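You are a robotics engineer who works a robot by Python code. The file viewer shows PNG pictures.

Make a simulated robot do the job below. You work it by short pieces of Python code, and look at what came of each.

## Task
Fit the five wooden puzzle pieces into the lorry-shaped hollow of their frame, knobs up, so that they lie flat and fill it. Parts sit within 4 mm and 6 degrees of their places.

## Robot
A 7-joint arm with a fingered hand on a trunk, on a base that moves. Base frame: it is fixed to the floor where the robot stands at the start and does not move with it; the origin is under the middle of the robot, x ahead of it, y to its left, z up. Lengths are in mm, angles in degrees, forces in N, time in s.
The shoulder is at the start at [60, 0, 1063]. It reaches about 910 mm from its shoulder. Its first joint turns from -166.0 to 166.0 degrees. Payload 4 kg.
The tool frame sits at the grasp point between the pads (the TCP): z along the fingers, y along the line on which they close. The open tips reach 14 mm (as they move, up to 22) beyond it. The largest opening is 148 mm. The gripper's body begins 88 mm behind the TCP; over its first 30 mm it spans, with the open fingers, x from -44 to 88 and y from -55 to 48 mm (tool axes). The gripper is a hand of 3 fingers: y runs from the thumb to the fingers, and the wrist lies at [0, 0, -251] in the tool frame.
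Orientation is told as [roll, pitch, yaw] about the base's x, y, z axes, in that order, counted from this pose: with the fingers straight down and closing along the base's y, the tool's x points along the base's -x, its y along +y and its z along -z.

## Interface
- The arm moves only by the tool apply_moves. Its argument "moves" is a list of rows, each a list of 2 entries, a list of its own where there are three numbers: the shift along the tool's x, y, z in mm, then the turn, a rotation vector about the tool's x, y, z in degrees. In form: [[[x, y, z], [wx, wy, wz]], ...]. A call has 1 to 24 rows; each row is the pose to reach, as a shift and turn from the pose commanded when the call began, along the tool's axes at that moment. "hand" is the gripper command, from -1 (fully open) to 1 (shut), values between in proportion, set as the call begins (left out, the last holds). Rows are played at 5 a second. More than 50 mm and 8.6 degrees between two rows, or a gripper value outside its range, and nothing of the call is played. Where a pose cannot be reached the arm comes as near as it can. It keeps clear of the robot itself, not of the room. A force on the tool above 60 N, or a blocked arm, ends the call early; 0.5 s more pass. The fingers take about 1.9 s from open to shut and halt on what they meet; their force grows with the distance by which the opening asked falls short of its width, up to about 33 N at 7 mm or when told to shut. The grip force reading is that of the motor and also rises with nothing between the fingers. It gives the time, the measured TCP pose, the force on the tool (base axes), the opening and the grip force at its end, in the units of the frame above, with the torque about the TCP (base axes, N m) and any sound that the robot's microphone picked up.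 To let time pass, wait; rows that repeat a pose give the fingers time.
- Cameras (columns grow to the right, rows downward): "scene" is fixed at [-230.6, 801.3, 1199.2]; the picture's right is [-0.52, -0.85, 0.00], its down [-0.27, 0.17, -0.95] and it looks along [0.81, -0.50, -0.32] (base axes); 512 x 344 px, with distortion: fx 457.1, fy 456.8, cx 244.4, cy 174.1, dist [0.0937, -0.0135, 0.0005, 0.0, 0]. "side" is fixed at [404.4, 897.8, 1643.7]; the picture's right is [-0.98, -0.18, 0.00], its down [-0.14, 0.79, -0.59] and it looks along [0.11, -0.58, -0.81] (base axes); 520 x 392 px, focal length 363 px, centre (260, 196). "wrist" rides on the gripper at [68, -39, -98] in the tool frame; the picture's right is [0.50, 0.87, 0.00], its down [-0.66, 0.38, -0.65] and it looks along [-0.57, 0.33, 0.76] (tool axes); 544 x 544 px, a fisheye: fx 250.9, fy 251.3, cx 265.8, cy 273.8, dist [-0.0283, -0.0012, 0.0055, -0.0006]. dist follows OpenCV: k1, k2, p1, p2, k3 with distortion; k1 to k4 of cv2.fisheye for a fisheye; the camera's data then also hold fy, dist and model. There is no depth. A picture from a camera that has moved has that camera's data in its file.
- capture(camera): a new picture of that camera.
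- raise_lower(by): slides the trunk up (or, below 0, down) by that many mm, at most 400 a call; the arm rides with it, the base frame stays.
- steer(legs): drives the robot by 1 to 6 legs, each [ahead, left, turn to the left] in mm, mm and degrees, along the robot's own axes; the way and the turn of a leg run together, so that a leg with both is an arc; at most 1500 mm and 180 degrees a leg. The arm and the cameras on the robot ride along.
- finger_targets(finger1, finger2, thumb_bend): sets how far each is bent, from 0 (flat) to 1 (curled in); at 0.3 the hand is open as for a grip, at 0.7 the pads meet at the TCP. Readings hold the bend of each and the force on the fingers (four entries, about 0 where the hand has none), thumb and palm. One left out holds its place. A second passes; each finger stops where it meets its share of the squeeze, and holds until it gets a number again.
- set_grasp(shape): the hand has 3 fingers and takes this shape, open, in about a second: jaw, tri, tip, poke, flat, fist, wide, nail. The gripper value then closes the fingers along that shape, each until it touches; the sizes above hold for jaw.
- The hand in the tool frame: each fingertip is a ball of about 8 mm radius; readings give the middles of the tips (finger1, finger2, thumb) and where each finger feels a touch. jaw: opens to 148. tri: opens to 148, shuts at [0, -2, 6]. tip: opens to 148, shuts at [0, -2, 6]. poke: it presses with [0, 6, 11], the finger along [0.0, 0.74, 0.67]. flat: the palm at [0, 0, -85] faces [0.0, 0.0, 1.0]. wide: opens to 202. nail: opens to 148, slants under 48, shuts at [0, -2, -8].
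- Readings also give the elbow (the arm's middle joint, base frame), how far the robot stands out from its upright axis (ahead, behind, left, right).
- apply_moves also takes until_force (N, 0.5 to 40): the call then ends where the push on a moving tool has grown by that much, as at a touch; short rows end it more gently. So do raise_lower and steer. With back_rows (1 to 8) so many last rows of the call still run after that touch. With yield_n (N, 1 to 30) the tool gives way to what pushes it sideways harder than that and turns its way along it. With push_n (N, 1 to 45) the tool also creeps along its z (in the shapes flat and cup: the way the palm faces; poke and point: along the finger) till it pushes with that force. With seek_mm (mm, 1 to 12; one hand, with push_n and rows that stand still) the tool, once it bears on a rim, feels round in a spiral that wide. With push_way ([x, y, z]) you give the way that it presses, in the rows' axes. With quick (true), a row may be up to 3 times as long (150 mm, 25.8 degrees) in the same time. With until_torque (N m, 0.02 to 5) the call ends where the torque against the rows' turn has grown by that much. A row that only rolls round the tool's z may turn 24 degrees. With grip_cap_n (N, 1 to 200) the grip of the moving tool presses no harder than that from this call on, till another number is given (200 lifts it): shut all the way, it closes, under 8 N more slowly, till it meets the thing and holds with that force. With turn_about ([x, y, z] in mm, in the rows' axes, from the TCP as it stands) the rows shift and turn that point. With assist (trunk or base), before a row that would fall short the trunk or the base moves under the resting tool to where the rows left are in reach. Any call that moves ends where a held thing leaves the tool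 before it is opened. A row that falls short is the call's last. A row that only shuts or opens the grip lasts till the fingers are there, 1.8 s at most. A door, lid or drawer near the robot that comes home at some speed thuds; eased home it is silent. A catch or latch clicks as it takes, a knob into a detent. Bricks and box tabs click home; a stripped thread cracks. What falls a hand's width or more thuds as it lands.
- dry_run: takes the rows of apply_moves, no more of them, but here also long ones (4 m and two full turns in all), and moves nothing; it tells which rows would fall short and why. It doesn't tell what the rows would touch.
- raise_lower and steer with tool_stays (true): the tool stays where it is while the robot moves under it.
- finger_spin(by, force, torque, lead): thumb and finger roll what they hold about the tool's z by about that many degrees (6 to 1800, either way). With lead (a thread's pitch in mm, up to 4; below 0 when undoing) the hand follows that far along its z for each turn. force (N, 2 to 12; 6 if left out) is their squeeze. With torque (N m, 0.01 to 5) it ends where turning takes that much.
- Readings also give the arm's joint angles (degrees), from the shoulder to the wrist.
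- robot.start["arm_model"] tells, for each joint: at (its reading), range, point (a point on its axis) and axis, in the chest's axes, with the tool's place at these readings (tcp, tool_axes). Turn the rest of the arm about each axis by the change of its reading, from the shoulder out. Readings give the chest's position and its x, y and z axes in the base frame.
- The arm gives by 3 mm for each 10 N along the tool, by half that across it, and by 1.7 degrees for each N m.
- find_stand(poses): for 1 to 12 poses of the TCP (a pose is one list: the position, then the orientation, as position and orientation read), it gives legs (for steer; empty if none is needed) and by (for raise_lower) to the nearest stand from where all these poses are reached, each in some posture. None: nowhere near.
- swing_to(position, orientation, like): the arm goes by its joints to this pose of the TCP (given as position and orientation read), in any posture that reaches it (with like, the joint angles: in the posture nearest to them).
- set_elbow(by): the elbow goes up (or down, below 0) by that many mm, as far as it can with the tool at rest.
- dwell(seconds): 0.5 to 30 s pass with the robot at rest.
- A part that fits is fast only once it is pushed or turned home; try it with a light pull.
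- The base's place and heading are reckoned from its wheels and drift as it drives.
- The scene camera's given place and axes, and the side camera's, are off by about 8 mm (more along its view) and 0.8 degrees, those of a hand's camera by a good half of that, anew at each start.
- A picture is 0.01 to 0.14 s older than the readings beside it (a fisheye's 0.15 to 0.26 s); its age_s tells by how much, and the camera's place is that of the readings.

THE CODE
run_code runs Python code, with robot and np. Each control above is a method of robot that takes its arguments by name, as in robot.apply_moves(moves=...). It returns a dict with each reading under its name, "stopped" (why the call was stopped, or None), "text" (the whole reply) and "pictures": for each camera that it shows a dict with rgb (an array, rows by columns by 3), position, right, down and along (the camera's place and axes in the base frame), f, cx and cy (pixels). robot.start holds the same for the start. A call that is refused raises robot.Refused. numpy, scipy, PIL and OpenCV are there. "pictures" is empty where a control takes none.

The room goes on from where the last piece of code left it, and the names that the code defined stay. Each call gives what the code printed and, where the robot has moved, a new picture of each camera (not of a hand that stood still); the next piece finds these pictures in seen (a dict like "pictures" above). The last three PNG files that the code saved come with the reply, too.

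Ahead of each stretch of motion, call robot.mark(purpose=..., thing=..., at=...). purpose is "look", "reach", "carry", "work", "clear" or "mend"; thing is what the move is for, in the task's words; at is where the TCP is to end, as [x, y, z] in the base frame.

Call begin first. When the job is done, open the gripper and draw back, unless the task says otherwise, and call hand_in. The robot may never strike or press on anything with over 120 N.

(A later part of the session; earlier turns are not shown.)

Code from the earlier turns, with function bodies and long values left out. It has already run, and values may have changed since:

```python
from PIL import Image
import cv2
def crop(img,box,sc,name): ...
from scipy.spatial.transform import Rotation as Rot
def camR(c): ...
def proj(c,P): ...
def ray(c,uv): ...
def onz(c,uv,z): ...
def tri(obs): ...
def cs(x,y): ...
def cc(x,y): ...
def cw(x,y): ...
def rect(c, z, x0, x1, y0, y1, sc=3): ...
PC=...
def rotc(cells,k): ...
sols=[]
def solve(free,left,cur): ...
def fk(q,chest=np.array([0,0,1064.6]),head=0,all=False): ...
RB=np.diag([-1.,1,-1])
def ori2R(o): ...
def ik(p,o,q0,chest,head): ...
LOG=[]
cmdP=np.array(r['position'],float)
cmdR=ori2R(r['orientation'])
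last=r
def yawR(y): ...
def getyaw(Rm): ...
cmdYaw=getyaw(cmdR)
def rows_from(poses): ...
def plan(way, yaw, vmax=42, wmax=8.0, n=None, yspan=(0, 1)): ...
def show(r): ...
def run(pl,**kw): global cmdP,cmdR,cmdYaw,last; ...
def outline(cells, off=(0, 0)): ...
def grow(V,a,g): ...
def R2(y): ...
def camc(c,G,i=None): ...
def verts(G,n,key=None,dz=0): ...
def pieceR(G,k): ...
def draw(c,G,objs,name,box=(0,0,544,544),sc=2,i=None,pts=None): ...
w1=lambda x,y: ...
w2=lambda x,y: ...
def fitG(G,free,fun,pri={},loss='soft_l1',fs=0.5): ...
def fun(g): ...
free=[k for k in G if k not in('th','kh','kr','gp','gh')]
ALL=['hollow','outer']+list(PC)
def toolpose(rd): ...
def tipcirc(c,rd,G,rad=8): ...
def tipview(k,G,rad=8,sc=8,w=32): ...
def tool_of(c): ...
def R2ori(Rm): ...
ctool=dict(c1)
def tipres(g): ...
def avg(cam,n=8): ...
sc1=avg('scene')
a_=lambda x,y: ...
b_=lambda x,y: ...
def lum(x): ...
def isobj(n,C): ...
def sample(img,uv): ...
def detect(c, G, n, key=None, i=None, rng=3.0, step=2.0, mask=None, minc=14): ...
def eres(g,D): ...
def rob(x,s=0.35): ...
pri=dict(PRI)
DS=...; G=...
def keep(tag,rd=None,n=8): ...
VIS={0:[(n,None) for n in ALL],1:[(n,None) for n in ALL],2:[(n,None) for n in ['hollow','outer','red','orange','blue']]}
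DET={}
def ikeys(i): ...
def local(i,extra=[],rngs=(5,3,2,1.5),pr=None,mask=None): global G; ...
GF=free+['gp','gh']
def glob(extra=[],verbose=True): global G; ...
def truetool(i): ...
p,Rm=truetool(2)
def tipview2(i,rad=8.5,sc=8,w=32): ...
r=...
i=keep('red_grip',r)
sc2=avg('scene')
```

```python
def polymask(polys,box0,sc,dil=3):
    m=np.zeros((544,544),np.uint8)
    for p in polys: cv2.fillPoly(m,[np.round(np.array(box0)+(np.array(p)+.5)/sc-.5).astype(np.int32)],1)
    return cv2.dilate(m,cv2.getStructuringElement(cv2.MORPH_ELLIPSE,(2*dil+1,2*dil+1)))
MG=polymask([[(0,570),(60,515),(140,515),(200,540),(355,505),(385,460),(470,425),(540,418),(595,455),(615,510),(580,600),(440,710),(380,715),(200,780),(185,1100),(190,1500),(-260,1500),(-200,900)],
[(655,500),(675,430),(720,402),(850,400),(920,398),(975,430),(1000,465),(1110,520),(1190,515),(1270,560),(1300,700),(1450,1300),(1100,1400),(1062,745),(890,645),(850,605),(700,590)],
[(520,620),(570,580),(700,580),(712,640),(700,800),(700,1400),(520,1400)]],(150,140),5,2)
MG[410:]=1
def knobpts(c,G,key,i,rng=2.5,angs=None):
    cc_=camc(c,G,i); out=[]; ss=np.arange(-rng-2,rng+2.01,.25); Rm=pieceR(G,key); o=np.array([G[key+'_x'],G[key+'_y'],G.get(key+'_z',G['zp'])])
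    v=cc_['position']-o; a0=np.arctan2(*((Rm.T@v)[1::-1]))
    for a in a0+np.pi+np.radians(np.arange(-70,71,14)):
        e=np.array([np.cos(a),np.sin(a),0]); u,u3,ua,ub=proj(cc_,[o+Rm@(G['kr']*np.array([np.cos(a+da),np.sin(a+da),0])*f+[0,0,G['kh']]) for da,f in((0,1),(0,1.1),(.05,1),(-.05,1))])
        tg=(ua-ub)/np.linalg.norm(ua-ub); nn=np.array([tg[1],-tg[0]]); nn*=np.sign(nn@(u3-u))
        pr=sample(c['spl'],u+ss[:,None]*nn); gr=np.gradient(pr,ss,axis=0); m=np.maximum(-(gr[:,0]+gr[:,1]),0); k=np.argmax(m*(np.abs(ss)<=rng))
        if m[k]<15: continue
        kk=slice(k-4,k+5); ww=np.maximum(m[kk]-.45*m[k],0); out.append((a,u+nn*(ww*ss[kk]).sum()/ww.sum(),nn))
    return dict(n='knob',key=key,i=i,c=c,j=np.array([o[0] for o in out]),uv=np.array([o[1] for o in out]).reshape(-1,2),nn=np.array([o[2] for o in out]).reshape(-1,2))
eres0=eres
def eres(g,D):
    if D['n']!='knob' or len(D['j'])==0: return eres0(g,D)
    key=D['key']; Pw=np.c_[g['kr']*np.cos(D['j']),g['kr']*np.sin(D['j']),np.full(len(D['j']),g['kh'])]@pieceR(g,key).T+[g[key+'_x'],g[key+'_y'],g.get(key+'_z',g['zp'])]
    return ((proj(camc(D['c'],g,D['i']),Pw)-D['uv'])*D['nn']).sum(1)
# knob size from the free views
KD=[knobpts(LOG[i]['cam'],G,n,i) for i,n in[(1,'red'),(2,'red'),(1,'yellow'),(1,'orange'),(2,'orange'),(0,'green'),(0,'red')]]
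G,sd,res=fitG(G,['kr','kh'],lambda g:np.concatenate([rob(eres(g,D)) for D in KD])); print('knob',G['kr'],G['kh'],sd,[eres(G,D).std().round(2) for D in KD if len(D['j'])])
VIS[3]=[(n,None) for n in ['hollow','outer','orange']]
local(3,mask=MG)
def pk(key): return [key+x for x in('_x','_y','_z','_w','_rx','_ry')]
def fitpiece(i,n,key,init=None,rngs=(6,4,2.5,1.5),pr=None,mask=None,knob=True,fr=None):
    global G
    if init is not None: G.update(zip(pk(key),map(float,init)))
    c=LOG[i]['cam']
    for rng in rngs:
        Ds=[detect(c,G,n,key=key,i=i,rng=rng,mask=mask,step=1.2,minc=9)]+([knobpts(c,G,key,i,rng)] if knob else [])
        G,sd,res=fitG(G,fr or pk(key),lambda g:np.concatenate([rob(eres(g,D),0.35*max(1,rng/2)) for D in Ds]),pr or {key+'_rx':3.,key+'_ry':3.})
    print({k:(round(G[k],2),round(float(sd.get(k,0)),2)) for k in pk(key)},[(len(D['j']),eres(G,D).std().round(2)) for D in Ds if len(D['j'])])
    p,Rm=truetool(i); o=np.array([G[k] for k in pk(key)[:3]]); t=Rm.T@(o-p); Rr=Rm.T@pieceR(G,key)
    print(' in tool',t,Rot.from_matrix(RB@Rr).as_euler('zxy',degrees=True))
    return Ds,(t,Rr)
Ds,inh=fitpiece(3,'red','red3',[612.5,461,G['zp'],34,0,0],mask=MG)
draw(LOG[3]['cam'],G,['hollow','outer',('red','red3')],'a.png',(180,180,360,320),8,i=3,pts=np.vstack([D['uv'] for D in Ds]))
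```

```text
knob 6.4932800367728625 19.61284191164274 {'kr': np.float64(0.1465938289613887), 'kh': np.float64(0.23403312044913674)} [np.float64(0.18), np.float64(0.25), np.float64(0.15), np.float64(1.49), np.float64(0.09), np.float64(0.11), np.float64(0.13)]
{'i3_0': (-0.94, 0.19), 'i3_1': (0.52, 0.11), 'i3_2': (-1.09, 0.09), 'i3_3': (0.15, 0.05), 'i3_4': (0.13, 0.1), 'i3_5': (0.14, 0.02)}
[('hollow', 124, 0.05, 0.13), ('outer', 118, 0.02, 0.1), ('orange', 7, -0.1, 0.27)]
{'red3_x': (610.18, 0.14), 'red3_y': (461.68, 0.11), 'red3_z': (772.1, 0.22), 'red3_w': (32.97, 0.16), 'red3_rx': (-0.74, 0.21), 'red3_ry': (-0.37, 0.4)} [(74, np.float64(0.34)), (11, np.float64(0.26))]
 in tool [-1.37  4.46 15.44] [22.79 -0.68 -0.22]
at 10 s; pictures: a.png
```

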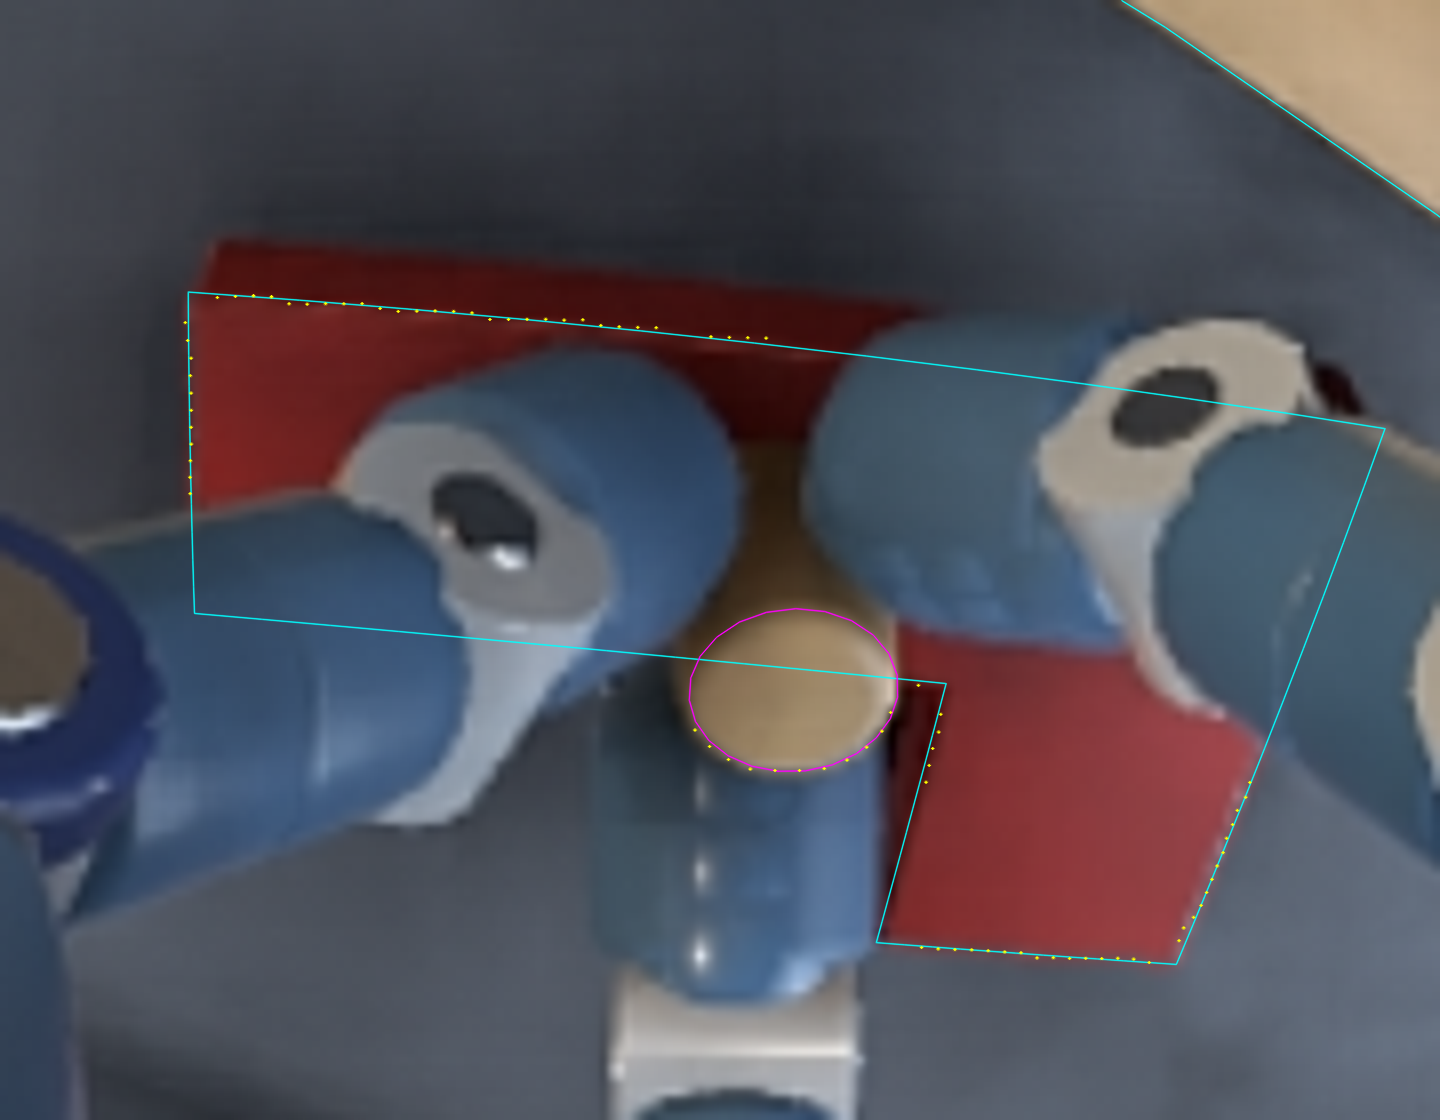

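```python
SOL=sols[0]
def target(n,g=None):
    g=g or G; (c,rw),k=SOL[n]
    return np.array([g['fx'],g['fy']])+R2(g['fw'])@np.array([-(c-1.5),rw-3])*g['a'], g['fw']-90*k
def wrap(a): return (a+180)%360-180
def carryplan(n,key,i,t,zend,lift=32,dy=None,top=845):
    tp,tw=target(n); p,Rm=truetool(i)
    d=wrap(tw-G[key+'_w']) if dy is None else dy; yaw=cmdYaw+d
    off=yawR(yaw)@t; end=np.r_[tp-off[:2],zend]
    a=cmdP.copy()
    from scipy.special import comb
    C=np.array([a+[0,0,lift*0.6],np.r_[a[:2],top+8],np.r_[end[:2],top+8],end]); u=np.linspace(0,1,300)
    B=np.vstack([np.linspace(a,C[0],30)[:-1],sum(comb(3,j)*(u**j*(1-u)**(3-j))[:,None]*C[j] for j in range(4))])
    L=np.r_[0,np.cumsum(np.linalg.norm(np.diff(B,axis=0),axis=1))]; Lz=L[np.argmax(B[:,2]>a[2]+lift)]
    nl=3; poses=[(np.array([np.interp(Lz*f,L,B[:,k]) for k in range(3)]),cmdR.copy()) for f in(0.2,0.58,1.0)]
    N=int(max(np.ceil(abs(d)/8.4)+1,np.ceil((L[-1]-Lz)/30)+1,5)); assert N+nl<=24
    wy=np.ones(N); wy[0]=wy[-1]=0.5; ey=np.cumsum(wy)/wy.sum()
    ws=np.minimum(1,np.minimum((np.arange(N)+2)/3,(N-np.arange(N))/3.5)); es=np.cumsum(ws)/ws.sum()
    for j in range(N): poses.append((np.array([np.interp(Lz+(L[-1]-Lz)*es[j],L,B[:,k]) for k in range(3)]),yawR(cmdYaw+d*ey[j])))
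    return poses,yaw
pl=carryplan('red','red3',3,np.array([-0.5,3.5,15.4]),816)
for p,Rm in pl[0]: print(p,round(getyaw(Rm),1))
print(robot.dry_run(moves=rows_from(pl[0]))['text'])
robot.mark(purpose='carry',thing='red puzzle piece',at=list(map(float,np.r_[pl[0][-1][0][:2],803])))
r=run(pl)
i=keep('red_above',r)
draw(LOG[i]['cam'],G,['hollow','outer'],'a.png',(60,60,484,400),3,i=i)
```

```text
[609.5  456.8  796.23] 10.0
[609.5  456.8  809.03] 10.0
[605.25 460.14 821.76] 10.0
[600.2  464.11 827.19] 6.0
[591.38 471.03 832.98] -2.1
[581.95 478.44 836.95] -10.2
[572.25 486.06 839.69] -18.2
[562.41 493.79 841.5 ] -26.3
[552.51 501.57 842.55] -34.4
[542.57 509.38 842.9 ] -42.4
[532.63 517.18 842.57] -50.5
[522.73 524.96 841.51] -58.6
[512.9  532.68 839.61] -66.6
[503.25 540.26 836.62] -74.7
[494.02 547.52 831.98] -82.8
[487.13 552.93 825.7 ] -90.8
[484.23 555.21 819.56] -98.9
[483.82 555.53 816.  ] -103.0
every row is in reach
fingertips at the last pose, as now bent (base frame): [[494.0, 566.0, 812.0], [488.0, 544.0, 812.0], [475.0, 558.0, 812.0]]
{'t': 14.3, 'stopped': None, 'position': [483.6, 556.9, 817.3], 'orientation': [0.0, 0.1, -102.6], 'force': [-0.6, 0.4, -0.8], 'torque': [0.0, -0.04, 0.03], 'finger_gap': 9.6, 'grasp_force': 12.2, 'finger forces': [10.5, 10.1, 0.1, 0.0, 9.6, 0.0], 'fingertips': [[12.2, 7.3, 4.5], [-12.3, 7.0, 5.0], [0.1, -9.0, 5.1]], 'joint angles': [-27.9, 34.3, -20.6, 116.8, 21.6, 32.6, 15.1], 'chest position': [44.0, 400.5, 1063.3]}
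  > touch: [[6.6, 5.1, 4.7], [-5.8, 5.1, 5.0], [0.7, -4.2, 5.0]]
img 4 red_above tool from cam [483.52 558.08 818.1 ] [  -0.02   -0.09 -102.52] cmd [483.82 555.53 816.  ] -102.95
at 14 s; pictures: scene, wrist, side, a.png
```

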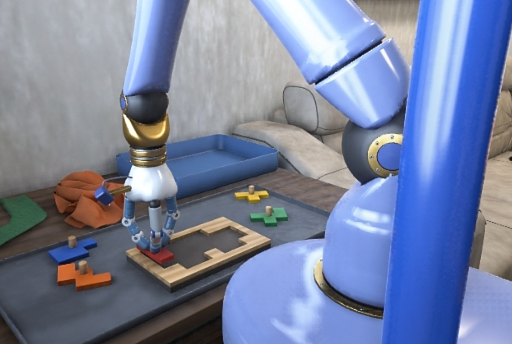

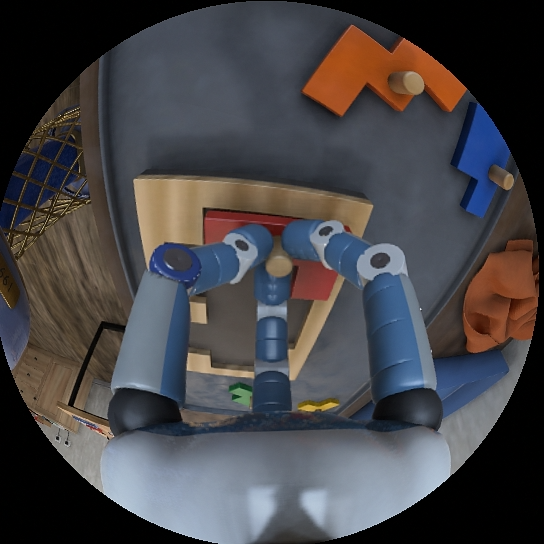

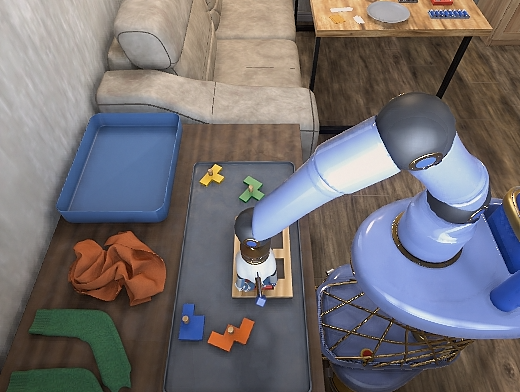

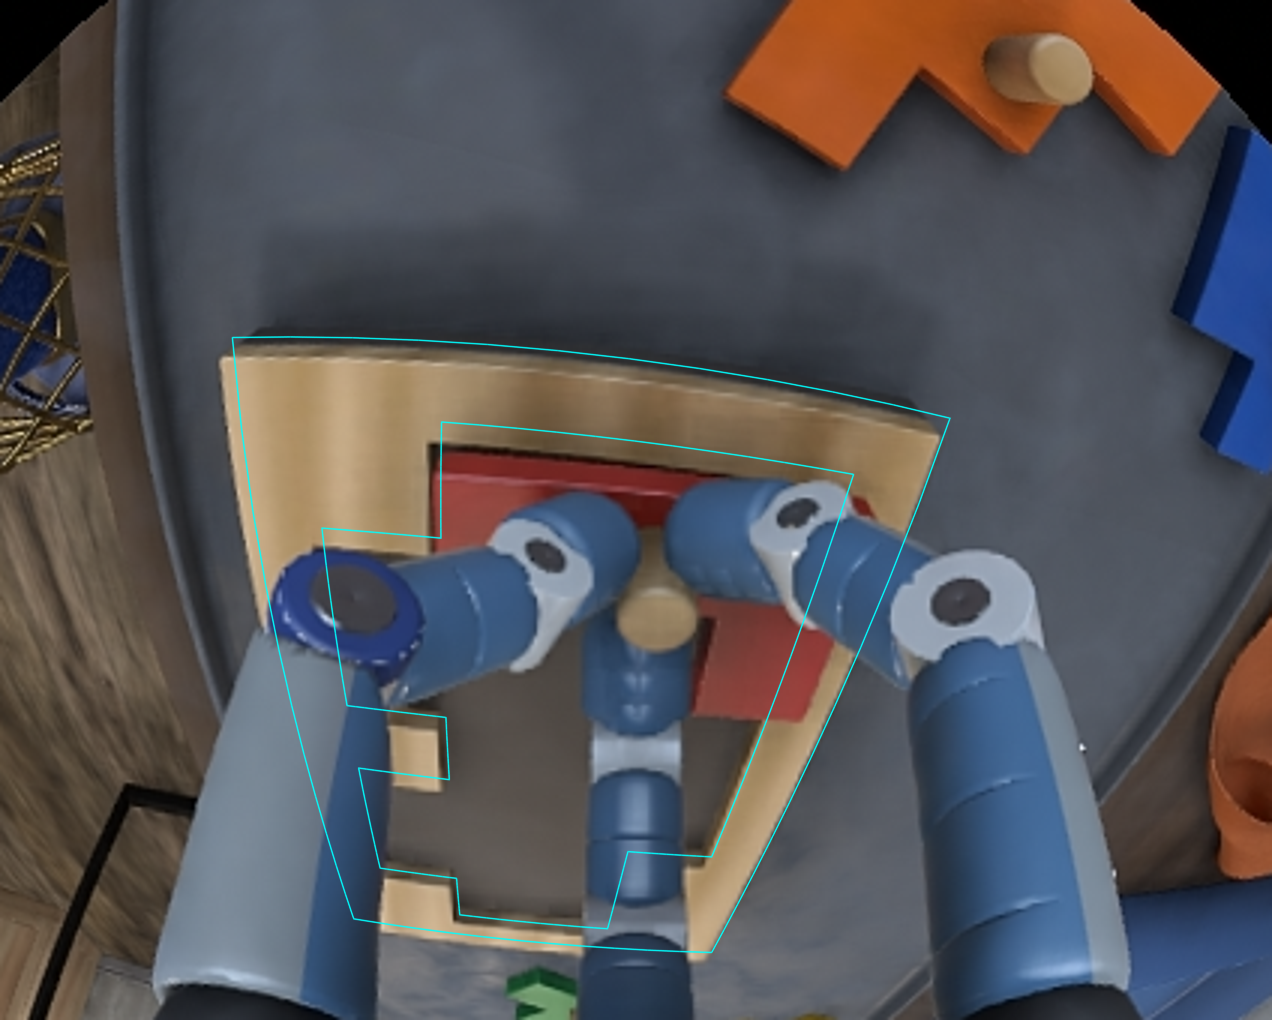

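```python
def initimg(i,pts,box0,sc):
    global G
    ob=[]
    for n,key,(x,y) in pts:
        uv=np.array(box0)+(np.array([x,y])+.5)/sc-.5; V=verts(G,n,key); j=np.argmin(np.linalg.norm(proj(camc(LOG[i]['cam'],G,i),V)-uv,axis=1)); ob.append((n,key,j,uv))
    G,sd,res=fitG(G,ikeys(i),lambda g:np.concatenate([(proj(camc(LOG[i]['cam'],g,i),verts(g,n,key)[j])[0]-uv)/.5 for n,key,j,uv in ob]),{k:(6 if j<3 else .4) for j,k in enumerate(ikeys(i))}); print(res.fun.round(1))
initimg(4,[('outer',None,(220,358)),('outer',None,(938,435)),('hollow',None,(429,443)),('hollow',None,(441,790)),('orange',None,(843,170)),('orange',None,(725,95))],(60,60),3)
VIS[4]=[(n,None) for n in ['hollow','outer','orange','blue']]
loose=lambda i:{k:(6 if j<3 else .3) for j,k in enumerate(ikeys(i))}
local(4,pr=loose(4),mask=MG,rngs=(3,2,1.5))
pri.update(c0=(-2.,3),c1=(3.5,3.),c2=(0.3,3.))
glob()
Ds,inh=fitpiece(4,'red','red4',np.r_[truetool(4)[0]+truetool(4)[1]@np.array([0.3,2.5,15.4]),-80,0,0],mask=MG)
print('target',target('red'))
draw(LOG[4]['cam'],G,ALL[:2]+['orange','blue',('red','red4')],'a.png',(110,130,410,400),5,i=4,pts=np.vstack([D['uv'] for D in Ds+DET[4]]))
```

```text
[ 0.4  0.1 -0.3  0.4 -0.1 -0.6  0.2  0.4  0.2  0.2 -0.4 -0.5  0.1  0.7 -0.3  0.2  0.5 -0.1]
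{'i4_0': (1.65, 0.17), 'i4_1': (3.96, 0.09), 'i4_2': (-2.53, 0.1), 'i4_3': (0.09, 0.03), 'i4_4': (-0.12, 0.05), 'i4_5': (-0.07, 0.02)}
[('hollow', 76, -0.05, 0.19), ('outer', 187, -0.09, 0.22), ('orange', 54, -0.18, 0.31), ('blue', 61, -0.09, 0.2)]
{'a': (27.9, 0.09), 'go': (17.72, 0.08), 'zf': (783.47, 3.1), 'zp': (771.74, 3.11), 'c0': (-1.37, 0.9), 'c1': (2.58, 2.07), 'c2': (-0.51, 2.34), 'c3': (-0.04, 0.07), 'c4': (0.21, 0.18), 'c5': (0.32, 0.22), 'fx': (486.5, 0.79), 'fy': (467.87, 0.78), 'fw': (10.1, 0.28), 'red_x': (609.31, 0.79), 'red_y': (456.04, 0.76), 'red_w': (30.91, 0.3), 'green_x': (555.01, 1.5), 'green_y': (263.0, 1.1), 'green_w': (-26.7, 0.52), 'yellow_x': (688.55, 1.77), 'yellow_y': (222.48, 1.56), 'yellow_w': (-21.74, 0.85), 'blue_x': (632.86, 1.03), 'blue_y': (666.61, 0.91), 'blue_w': (9.16, 0.36), 'orange_x': (523.81, 0.98), 'orange_y': (672.52, 0.88), 'orange_w': (-11.77, 0.31), 'gp': (-0.62, 0.04), 'gh': (0.56, 0.05)}
0 stand [-0.94 -0.11 -0.78 -0.01 -0.05 -0.05] [('hollow', 67, 0.13), ('outer', 124, 0.12), ('yellow', 4, 0.02), ('green', 34, 0.11), ('red', 24, 0.31), ('blue', 16, 0.16), ('orange', 17, 0.09)]
1 red_hover [ 1.53  0.73  0.7  -0.05 -0.04  0.02] [('hollow', 148, 0.09), ('outer', 215, 0.12), ('yellow', 21, 0.07), ('green', 6, 0.02), ('red', 85, 0.17), ('blue', 22, 0.18), ('orange', 45, 0.11)]
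2 red_low [ 0.05 -0.97  1.87  0.03 -0.01 -0.03] [('hollow', 145, 0.09), ('outer', 146, 0.1), ('red', 73, 0.21), ('orange', 37, 0.25), ('blue', 16, 0.15)]
3 red_grip [-0.7   0.28 -0.08  0.09  0.1   0.11] [('hollow', 124, 0.12), ('outer', 118, 0.1), ('orange', 7, 0.29)]
4 red_above [ 0.06  0.07 -1.72  0.03  0.02 -0.05] [('hollow', 76, 0.19), ('outer', 187, 0.19), ('orange', 54, 0.21), ('blue', 61, 0.12)]
{'red4_x': (487.79, 0.08), 'red4_y': (558.49, 0.15), 'red4_z': (801.73, 0.21), 'red4_w': (-79.2, 0.15), 'red4_rx': (-0.71, 0.3), 'red4_ry': (1.31, 0.24)} [(81, np.float64(0.28)), (11, np.float64(0.24))]
 in tool [ 1.27  4.04 14.65] [23.29 -1.13 -0.86]
target (array([485.56, 552.71]), -79.90210330113298)
at 14 s; pictures: a.png
```

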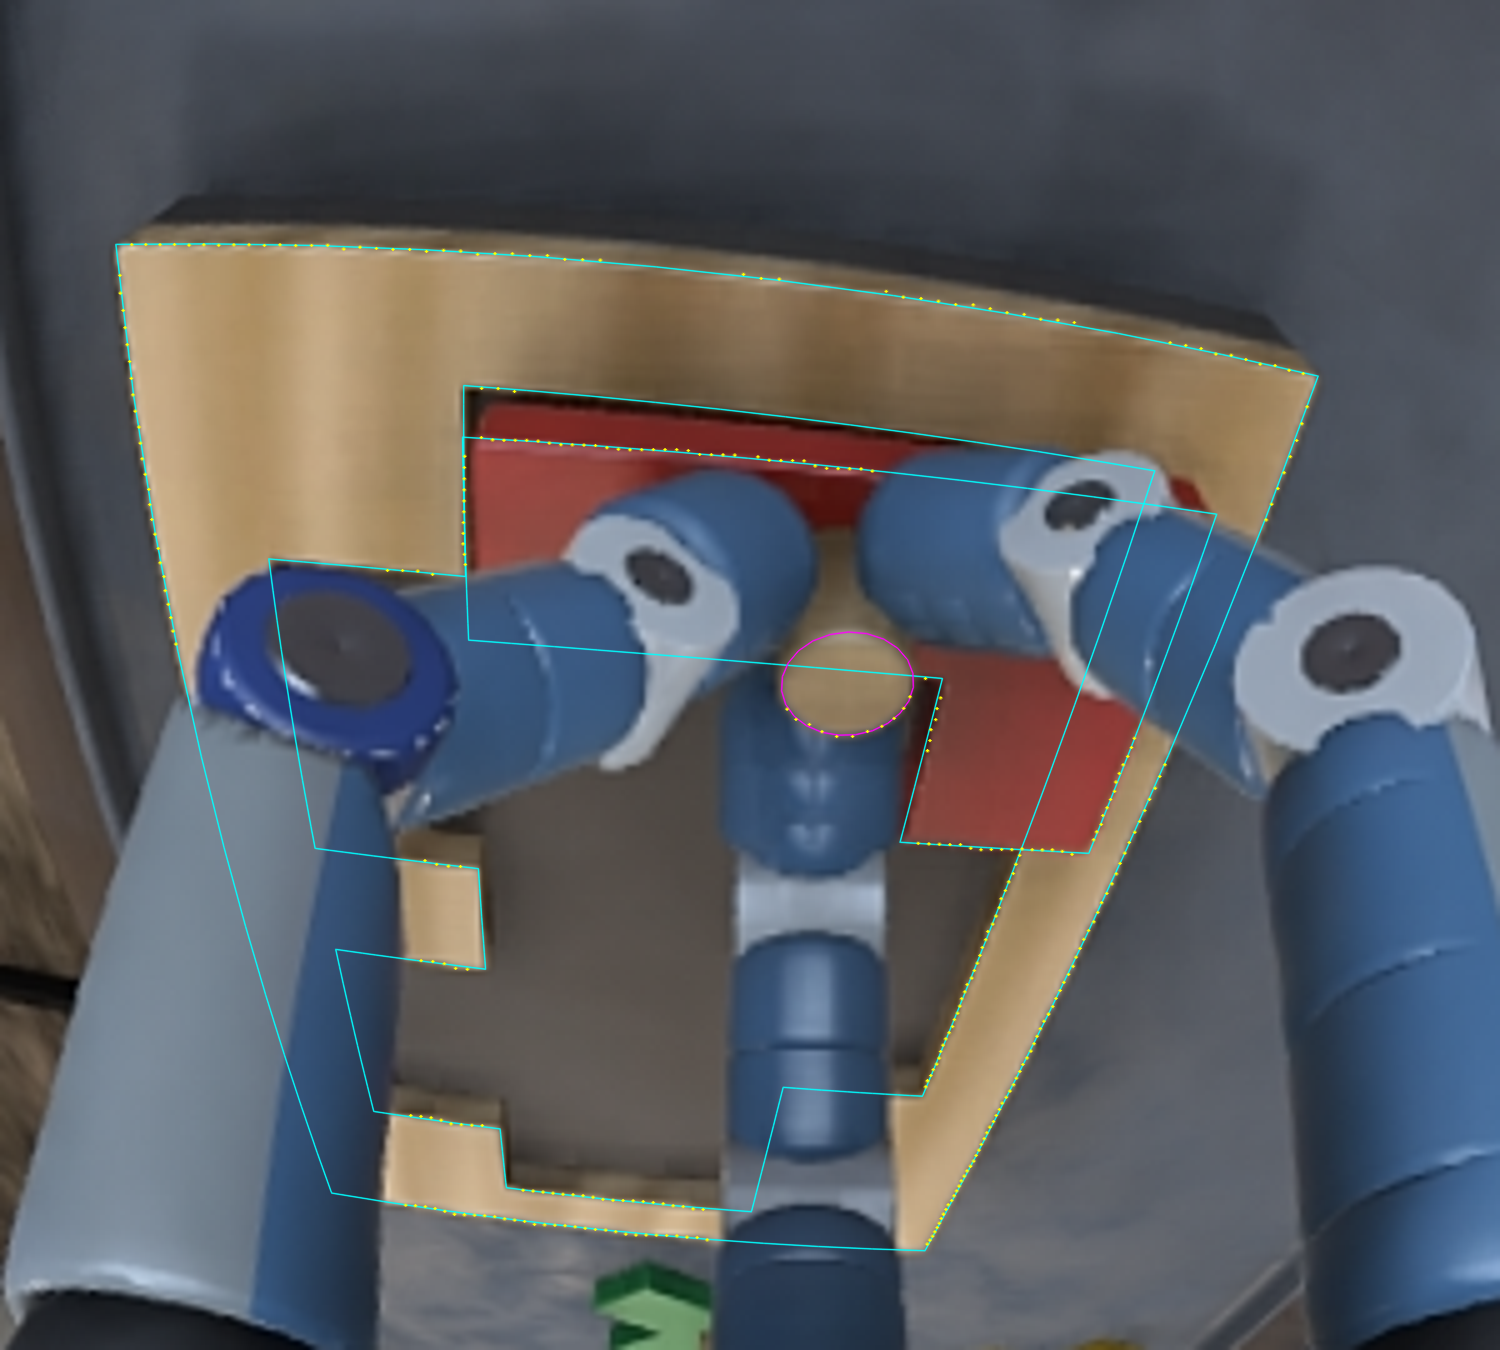

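```python
def chroma(n,C):
    R_,G_,B_=C[...,0],C[...,1],C[...,2]
    return {'red':R_-(G_+B_)/2,'orange':R_-B_,'yellow':(R_+G_)/2-B_,'green':G_-(R_+B_)/2,'blue':B_-(R_+G_)/2,'hollow':R_-B_,'outer':R_-B_}[n]
def detectb(c,G,n,key=None,i=None,rng=2.5,step=1.5,mask=None,minside=2.5,dzk=None):
    cc_=camc(c,G,i); dzk=dzk or ('th' if n in PC else 'hd'); V=verts(G,n,key,-G[dzk]); out=[]; ss=np.arange(-rng-3,rng+3.01,0.25); sg=-1 if n=='hollow' else 1
    for j in range(len(V)):
        A,B=V[j],V[(j+1)%len(V)]; L=np.linalg.norm(B-A); d=(B-A)/L; no=sg*np.array([d[1],-d[0],0])
        for t in np.arange(3,L-3,step):
            Pw=A+d*t; u,u2,u3,u4=proj(cc_,[Pw,Pw+d*.5,Pw+no*.5,Pw+[0,0,G[dzk]]]); tg=u2-u; tg/=np.linalg.norm(tg); nn=np.array([tg[1],-tg[0]]); nn*=np.sign(nn@(u3-u))
            if np.hypot(u[0]-270,u[1]-272)>255 or (mask is not None and mask[int(u[1]),int(u[0])]) or (u-u4)@nn<minside: continue
            pr=np.mean([sample(c['spl'],u+tg*o+ss[:,None]*nn) for o in(-.7,0,.7)],0)
            f=chroma(n,pr) if n in PC else pr[:,0]-pr[:,2]
            if n=='red': f=pr[:,0]-1.3*pr[:,1]
            m=-np.gradient(f,ss); w=m*np.exp(-(ss/rng)**2/2)*(np.abs(ss)<=rng); k=np.argmax(w)
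            while 0<k<len(ss)-1 and (m[k+1]>m[k] or m[k-1]>m[k]): k+=1 if m[k+1]>m[k] else -1
            if abs(ss[k])>rng or m[k]<7: continue
            kk=slice(k-4,k+5); ww=np.maximum(m[kk]-0.45*m[k],0); s0=(ww*ss[kk]).sum()/ww.sum()
            if f[k-6]<12 or f[min(k+8,len(ss)-1)]>0.45*f[k-6]: continue
            out.append((j,t/L,u+nn*s0,nn))
    return dict(n=n,key=key,i=i,c=c,dzk=dzk,j=np.array([o[0] for o in out],int),t=np.array([o[1] for o in out]),uv=np.array([o[2] for o in out]).reshape(-1,2),nn=np.array([o[3] for o in out]).reshape(-1,2))
eres1=eres
def eres(g,D):
    if 'dzk' not in D or len(D['j'])==0: return eres1(g,D)
    V=verts(g,D['n'],D['key'],-g[D['dzk']]); Pw=V[D['j']]*(1-D['t'][:,None])+V[(D['j']+1)%len(V)]*D['t'][:,None]
    return ((proj(camc(D['c'],g,D['i']),Pw)-D['uv'])*D['nn']).sum(1)
G['hd']=7.
for i_,n in [(1,'red'),(2,'red'),(1,'yellow'),(1,'orange'),(2,'orange'),(4,'blue'),(4,'orange'),(1,'hollow'),(2,'hollow'),(4,'hollow'),(4,'outer')]:
    g=G; k='th' if n in PC else 'hd'
    for _ in range(2):
        D=detectb(LOG[i_]['cam'],g,n,i=i_,mask=MG if i_>2 else None,minside=2)
        if len(D['j'])>3: g,sd,res=fitG(g,[k],lambda g:rob(eres(g,D)))
    print(i_,n,len(D['j']),round(g[k],2),eres(g,D).std().round(2) if len(D['j']) else '')
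crop(sc1['rgb'],(115,205,285,300),8,'a.png')
```

```text
1 red 51 8.68 0.15
2 red 64 8.91 0.55
1 yellow 51 8.77 0.31
1 orange 50 8.94 0.16
2 orange 73 9.19 0.08
4 blue 33 8.81 0.07
4 orange 28 9.19 0.07
1 hollow 153 7.35 0.99
2 hollow 57 7.51 0.05
4 hollow 0 1.04 
4 outer 95 6.61 0.09
at 14 s; pictures: a.png
```

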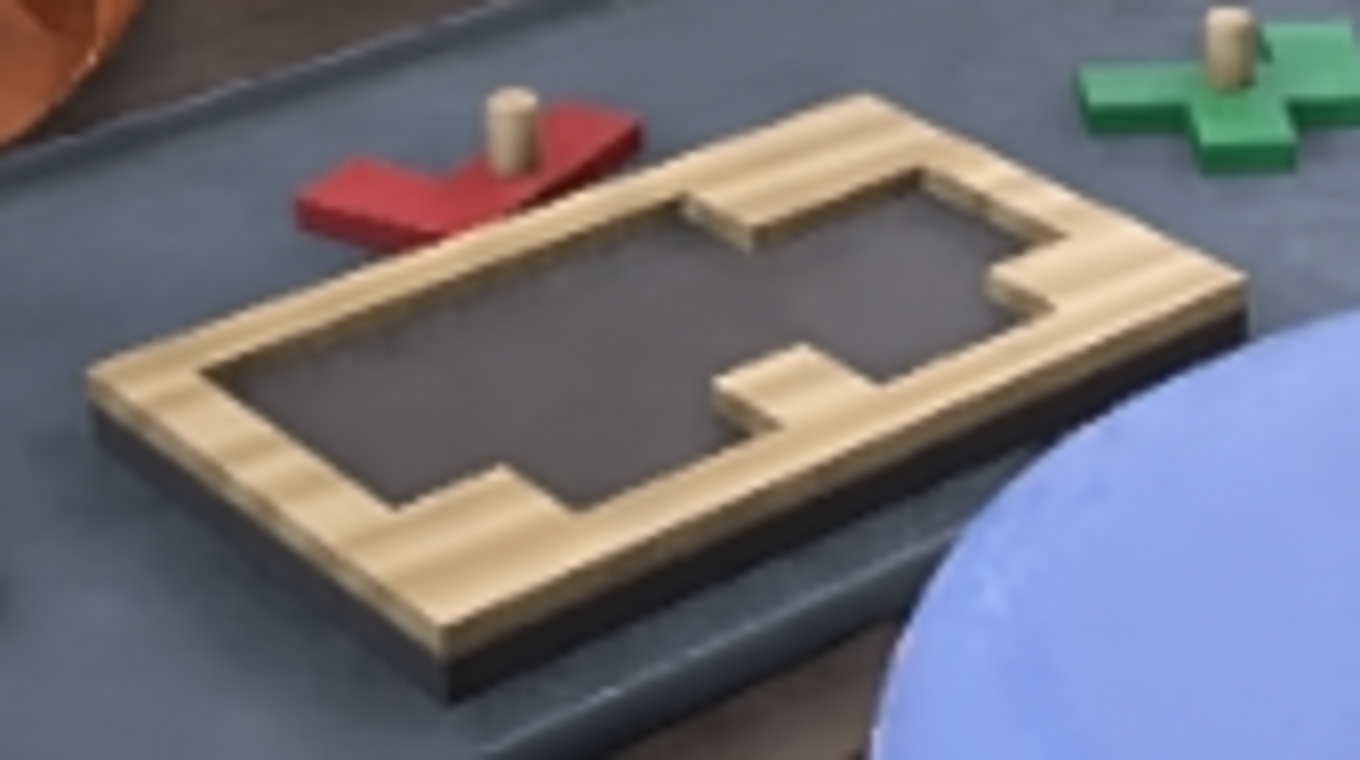

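```python
G['th']=9.; G['hd']=7.
_iso=isobj
def isobj(n,C):
    if n in('hollow','outer'):
        R_,G_,B_=C[...,0],C[...,1],C[...,2]; return (R_>85)&(R_>B_+25)&(G_>B_+10)&(G_>0.66*R_)&(B_>0.35*R_)
    return _iso(n,C)
def fitpiece(i,n,key,init=None,rngs=(5,3,2,1.5),pr=None,mask=None,knob=True,fr=None,quiet=False):
    global G
    if init is not None: G.update(zip(pk(key),map(float,init)))
    c=LOG[i]['cam']
    for rng in rngs:
        Ds=[detect(c,G,n,key=key,i=i,rng=rng,mask=mask,step=1.2,minc=9),detectb(c,G,n,key=key,i=i,rng=rng,mask=mask)]+([knobpts(c,G,key,i,rng)] if knob else [])
        G,sd,res=fitG(G,fr or pk(key),lambda g:np.concatenate([rob(eres(g,D),0.35*max(1,rng/2))*(np.where(D['side']>0.35,0.5,1) if 'side' in D and len(D['j']) else 1) for D in Ds]),pr or {key+'_rx':2.,key+'_ry':2.})
    print({k:(round(G[k],2),round(float(sd.get(k,0)),2)) for k in pk(key)},[(len(D['j']),float(eres(G,D).std().round(2))) for D in Ds if len(D['j'])])
    p,Rm=truetool(i); o=np.array([G[k] for k in pk(key)[:3]]); t=Rm.T@(o-p); Rr=Rm.T@pieceR(G,key)
    print(' in tool',t,Rot.from_matrix(RB@Rr).as_euler('zxy',degrees=True))
    return Ds,(t,Rr)
def err(n,key):
    tp,tw=target(n); o=np.array([G[k] for k in pk(key)[:3]]); bot=o+pieceR(G,key)@np.array([0,0,-G['th']])
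    e=tp-bot[:2]; V=verts(G,n,key,-G['th'])
    print(n,'needs',e,'yaw',round(wrap(tw-G[key+'_w']),2),'| frame axes',R2(G['fw']).T@e,'| underside above rim',(bot[2]-G['zf']).round(2),'corners',(V[:,2].min()-G['zf']).round(2),(V[:,2].max()-G['zf']).round(2))
    return e,wrap(tw-G[key+'_w']),bot[2]-G['zf']
local(4,mask=MG,rngs=(1.5,))
Ds,inh=fitpiece(3,'red','red3',np.r_[truetool(3)[0]+truetool(3)[1]@inh[0],33,0,0],mask=MG); print(G['zp'])
Ds,inh=fitpiece(4,'red','red4',mask=MG,rngs=(2,1.5))
e,dw,h=err('red','red4')
r=run(plan([cmdP+np.r_[e*0.8,-1],cmdP+np.r_[e,-(h-2.5)]],cmdYaw+dw,n=3))
i=keep('red_near',r)
def newimg(i,prev,vis,mask=MG):
    VIS[i]=[(n,None) if isinstance(n,str) else n for n in vis]
    if prev is not None:  # start from the commanded step
        pp,_=truetool(prev); d=pp+LOG[i]['cmd'][0]-LOG[prev]['cmd'][0]-tool_of(LOG[i]['cam'])[0]
        for k in range(3): G[f'i{i}_{k}']=float(d[k])*0.7
    local(i,mask=mask,pr={k:(3 if j<3 else .15) for j,k in enumerate(ikeys(i))})
def held(i,n,inh,mask=MG,**kw):
    p,Rm=truetool(i); key=f'{n}{i}'; Ds,ih=fitpiece(i,n,key,np.r_[p+Rm@inh[0],Rot.from_matrix(Rm@inh[1]).as_euler('zxy',degrees=True)],mask=mask,**kw); return key,Ds,ih
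newimg(i,4,['hollow','outer','orange','blue'])
key,Ds,inh=held(i,'red',inh,rngs=(2,1.5)); e,dw,h=err('red',key); print(truetool(i)[0],truetool(4)[0])
draw(LOG[i]['cam'],G,ALL[:2]+['orange','blue',('red',key)],'a.png',(170,170,380,330),7,i=i,pts=np.vstack([D['uv'] for D in Ds+DET[i]]))
```

```text
{'i4_0': (0.05, 0.15), 'i4_1': (0.07, 0.07), 'i4_2': (-1.72, 0.08), 'i4_3': (0.03, 0.02), 'i4_4': (0.02, 0.05), 'i4_5': (-0.05, 0.02)}
[('hollow', 103, -0.07, 0.2), ('outer', 204, -0.04, 0.2), ('orange', 55, -0.01, 0.2), ('blue', 61, -0.06, 0.12)]
{'red3_x': (609.05, 0.12), 'red3_y': (460.9, 0.09), 'red3_z': (772.29, 0.2), 'red3_w': (33.32, 0.16), 'red3_rx': (-0.59, 0.2), 'red3_ry': (-0.58, 0.3)} [(71, 0.55), (31, 0.13), (11, 0.18)]
 in tool [ 0.07  4.15 16.27] [23.11 -0.63 -0.47]
771.7400728594165
{'red4_x': (487.74, 0.08), 'red4_y': (558.6, 0.13), 'red4_z': (801.8, 0.2), 'red4_w': (-79.21, 0.15), 'red4_rx': (-0.69, 0.29), 'red4_ry': (1.32, 0.24)} [(82, 0.29), (32, 0.62), (11, 0.25)]
 in tool [ 1.36  3.97 14.58] [23.29 -1.15 -0.84]
red needs [-1.97 -5.78] yaw -0.69 | frame axes [-2.95 -5.34] | underside above rim 9.33 corners 8.2 10.45
{'t': 15.3, 'stopped': None, 'position': [482.8, 549.2, 810.3], 'orientation': [-0.1, 0.0, -103.8], 'force': [0.3, -0.1, -0.6], 'torque': [0.03, 0.0, -0.01], 'finger_gap': 9.6, 'grasp_force': 12.3, 'finger forces': [11.1, 10.8, 0.0, 0.0, 9.1, 0.0], 'fingertips': [[12.2, 7.3, 4.5], [-12.3, 7.0, 5.0], [0.1, -9.0, 5.1]], 'joint angles': [-26.9, 34.7, -20.2, 117.8, 22.3, 31.3, 14.5], 'chest position': [43.9, 400.5, 1063.3]}
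  > touch: [[6.6, 4.9, 5.3], [-6.6, 5.7, 5.1], [0.1, -2.9, 4.4]]
img 5 red_near tool from cam [481.51 550.67 810.29] [  -0.09    0.04 -103.71] cmd [481.85 549.75 809.17] -103.64
{'i5_0': (-0.12, 0.14), 'i5_1': (0.41, 0.07), 'i5_2': (-0.45, 0.09), 'i5_3': (0.11, 0.03), 'i5_4': (0.02, 0.04), 'i5_5': (-0.11, 0.02)}
[('hollow', 130, -0.07, 0.2), ('outer', 212, -0.03, 0.18), ('orange', 33, 0.02, 0.24), ('blue', 56, -0.08, 0.13)]
{'red5_x': (486.42, 0.08), 'red5_y': (549.95, 0.14), 'red5_z': (793.73, 0.21), 'red5_w': (-80.95, 0.15), 'red5_rx': (-0.13, 0.29), 'red5_ry': (0.62, 0.26)} [(77, 0.39), (30, 0.3), (11, 0.23)]
 in tool [ 0.1   5.17 16.1 ] [22.65 -0.52 -0.21]
red needs [-0.77  2.78] yaw 1.05 | frame axes [-0.27  2.87] | underside above rim 1.26 corners 0.8 1.72
[481.39 551.09 809.84] [483.57 558.16 816.37]
at 15 s; pictures: scene, wrist, side, a.png
```

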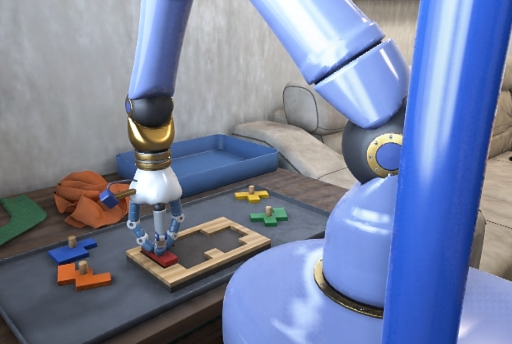

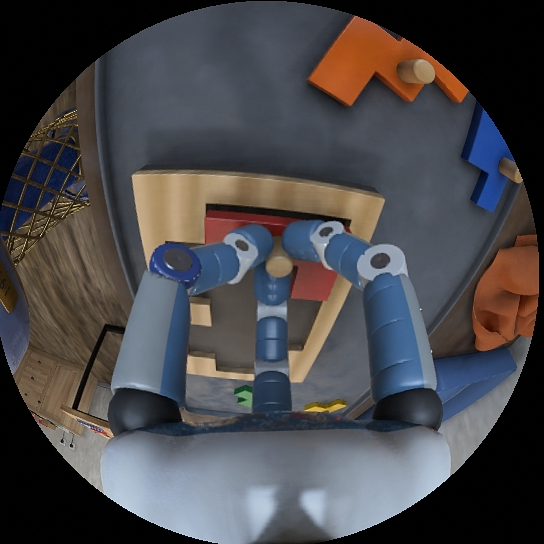

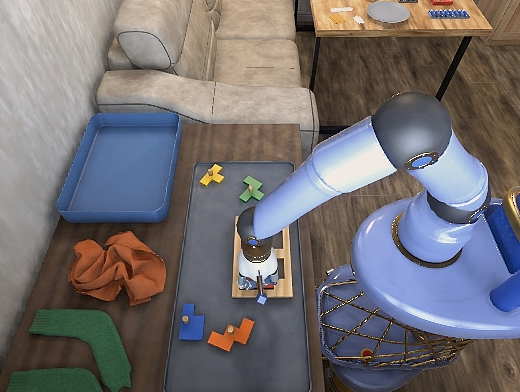

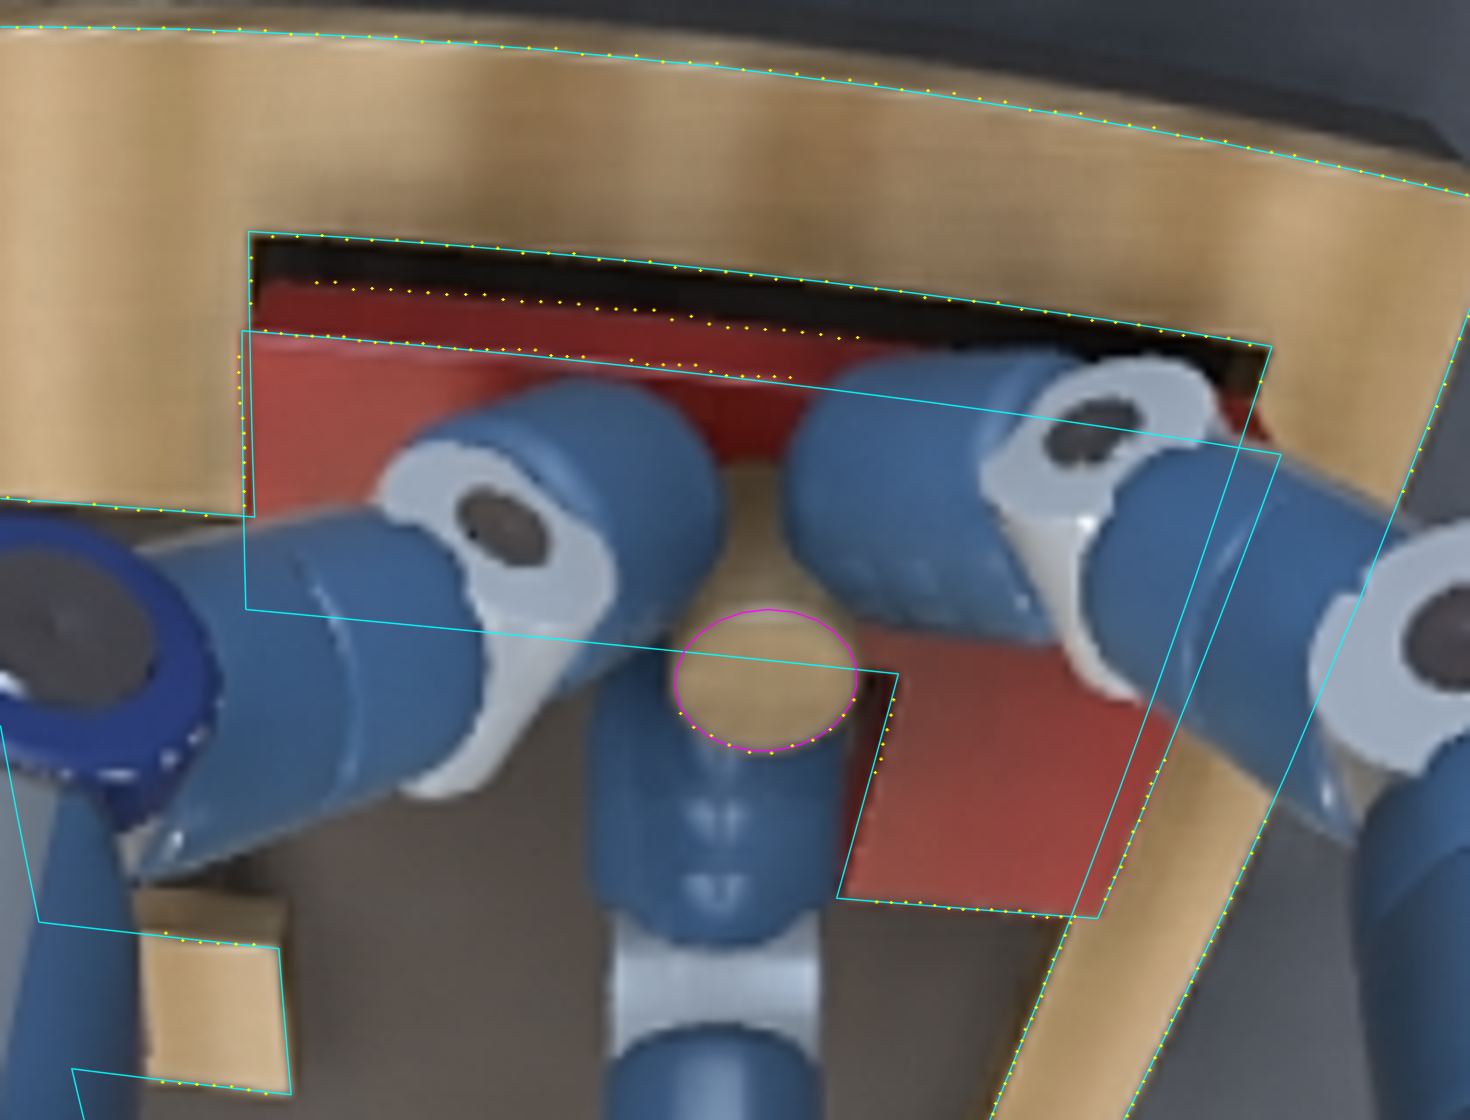

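```python
def steps(lst):
    # lst: (dx,dy in frame axes, dz, dyaw) from the commanded pose
    Rf=R2(G['fw']); return [(cmdP+np.r_[Rf@np.array(l[:2],float),l[2]],yawR(cmdYaw+l[3])) for l in lst],cmdYaw+lst[-1][3]
z0=last['position'][2]
r=run(steps([(-.1,.9,-.5,.5),(-.2,1.5,-2,.8),(-.2,1.9,-3.8,.8),(-.2,2.4,-5.5,.8),(-.2,2.8,-7,.8),(-.2,2.9,-8.2,.8),(-.2,2.9,-9.2,.8),(-.2,2.9,-10.2,.8)]),until_force=3)
i=keep('red_in',r)
newimg(i,5,['hollow','outer','orange','blue'])
key,Ds,inh=held(i,'red',inh,rngs=(2,1.5)); e,dw,h=err('red',key); print(truetool(i)[0])
draw(LOG[i]['cam'],G,ALL[:2]+['orange','blue',('red',key)],'a.png',(170,170,380,330),7,i=i)
crop(avg('scene')['rgb'],(115,205,215,300),10,'b.png')
```

```text
{'t': 17.2, 'stopped': "stopped in row 7: the force on the tool changed by as much as was asked; the commanded pose now lies on the row's line, as far along as the tool got", 'position': [480.5, 552.7, 803.1], 'orientation': [-0.1, 0.0, -102.8], 'force': [0.3, -1.1, 1.5], 'torque': [0.0, -0.02, 0.0], 'finger_gap': 9.7, 'grasp_force': 11.8, 'finger forces': [11.5, 11.5, 0.0, 0.0, 9.3, 0.0], 'fingertips': [[10.6, 7.0, 5.0], [-12.3, 7.0, 5.0], [0.1, -9.0, 5.1]], 'joint angles': [-26.6, 35.8, -19.3, 117.6, 22.7, 30.2, 13.9], 'chest position': [43.9, 400.4, 1063.3]}
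  > touch: [[6.7, 4.4, 5.5], [-6.9, 6.0, 5.3], [0.4, -3.2, 4.9]]
  > stopped in row 7: the force on the tool changed by as much as was asked; the commanded pose now lies on the row's line, as far along as the tool got
img 6 red_in tool from cam [482.49 552.7  801.7 ] [  -0.01   -0.01 -102.82] cmd [480.5 552.7 803.1] -102.8
{'i6_0': (-1.85, 0.13), 'i6_1': (1.96, 0.06), 'i6_2': (-0.37, 0.09), 'i6_3': (0.07, 0.02), 'i6_4': (-0.01, 0.04), 'i6_5': (-0.07, 0.02)}
[('hollow', 121, -0.05, 0.19), ('outer', 208, -0.03, 0.18), ('orange', 34, -0.04, 0.3), ('blue', 55, -0.09, 0.13)]
{'red6_x': (485.72, 0.1), 'red6_y': (553.77, 0.2), 'red6_z': (785.57, 0.25), 'red6_w': (-80.1, 0.19), 'red6_rx': (-0.12, 0.33), 'red6_ry': (-0.04, 0.26)} [(74, 0.29), (11, 0.2)]
 in tool [ 0.27  5.16 15.76] [22.65  0.07 -0.03]
red needs [-0.17 -1.04] yaw 0.2 | frame axes [-0.35 -1.  ] | underside above rim -6.9 corners -6.94 -6.8
[480.64 554.67 801.33]
at 17 s; pictures: scene, wrist, side, a.png, b.png
```

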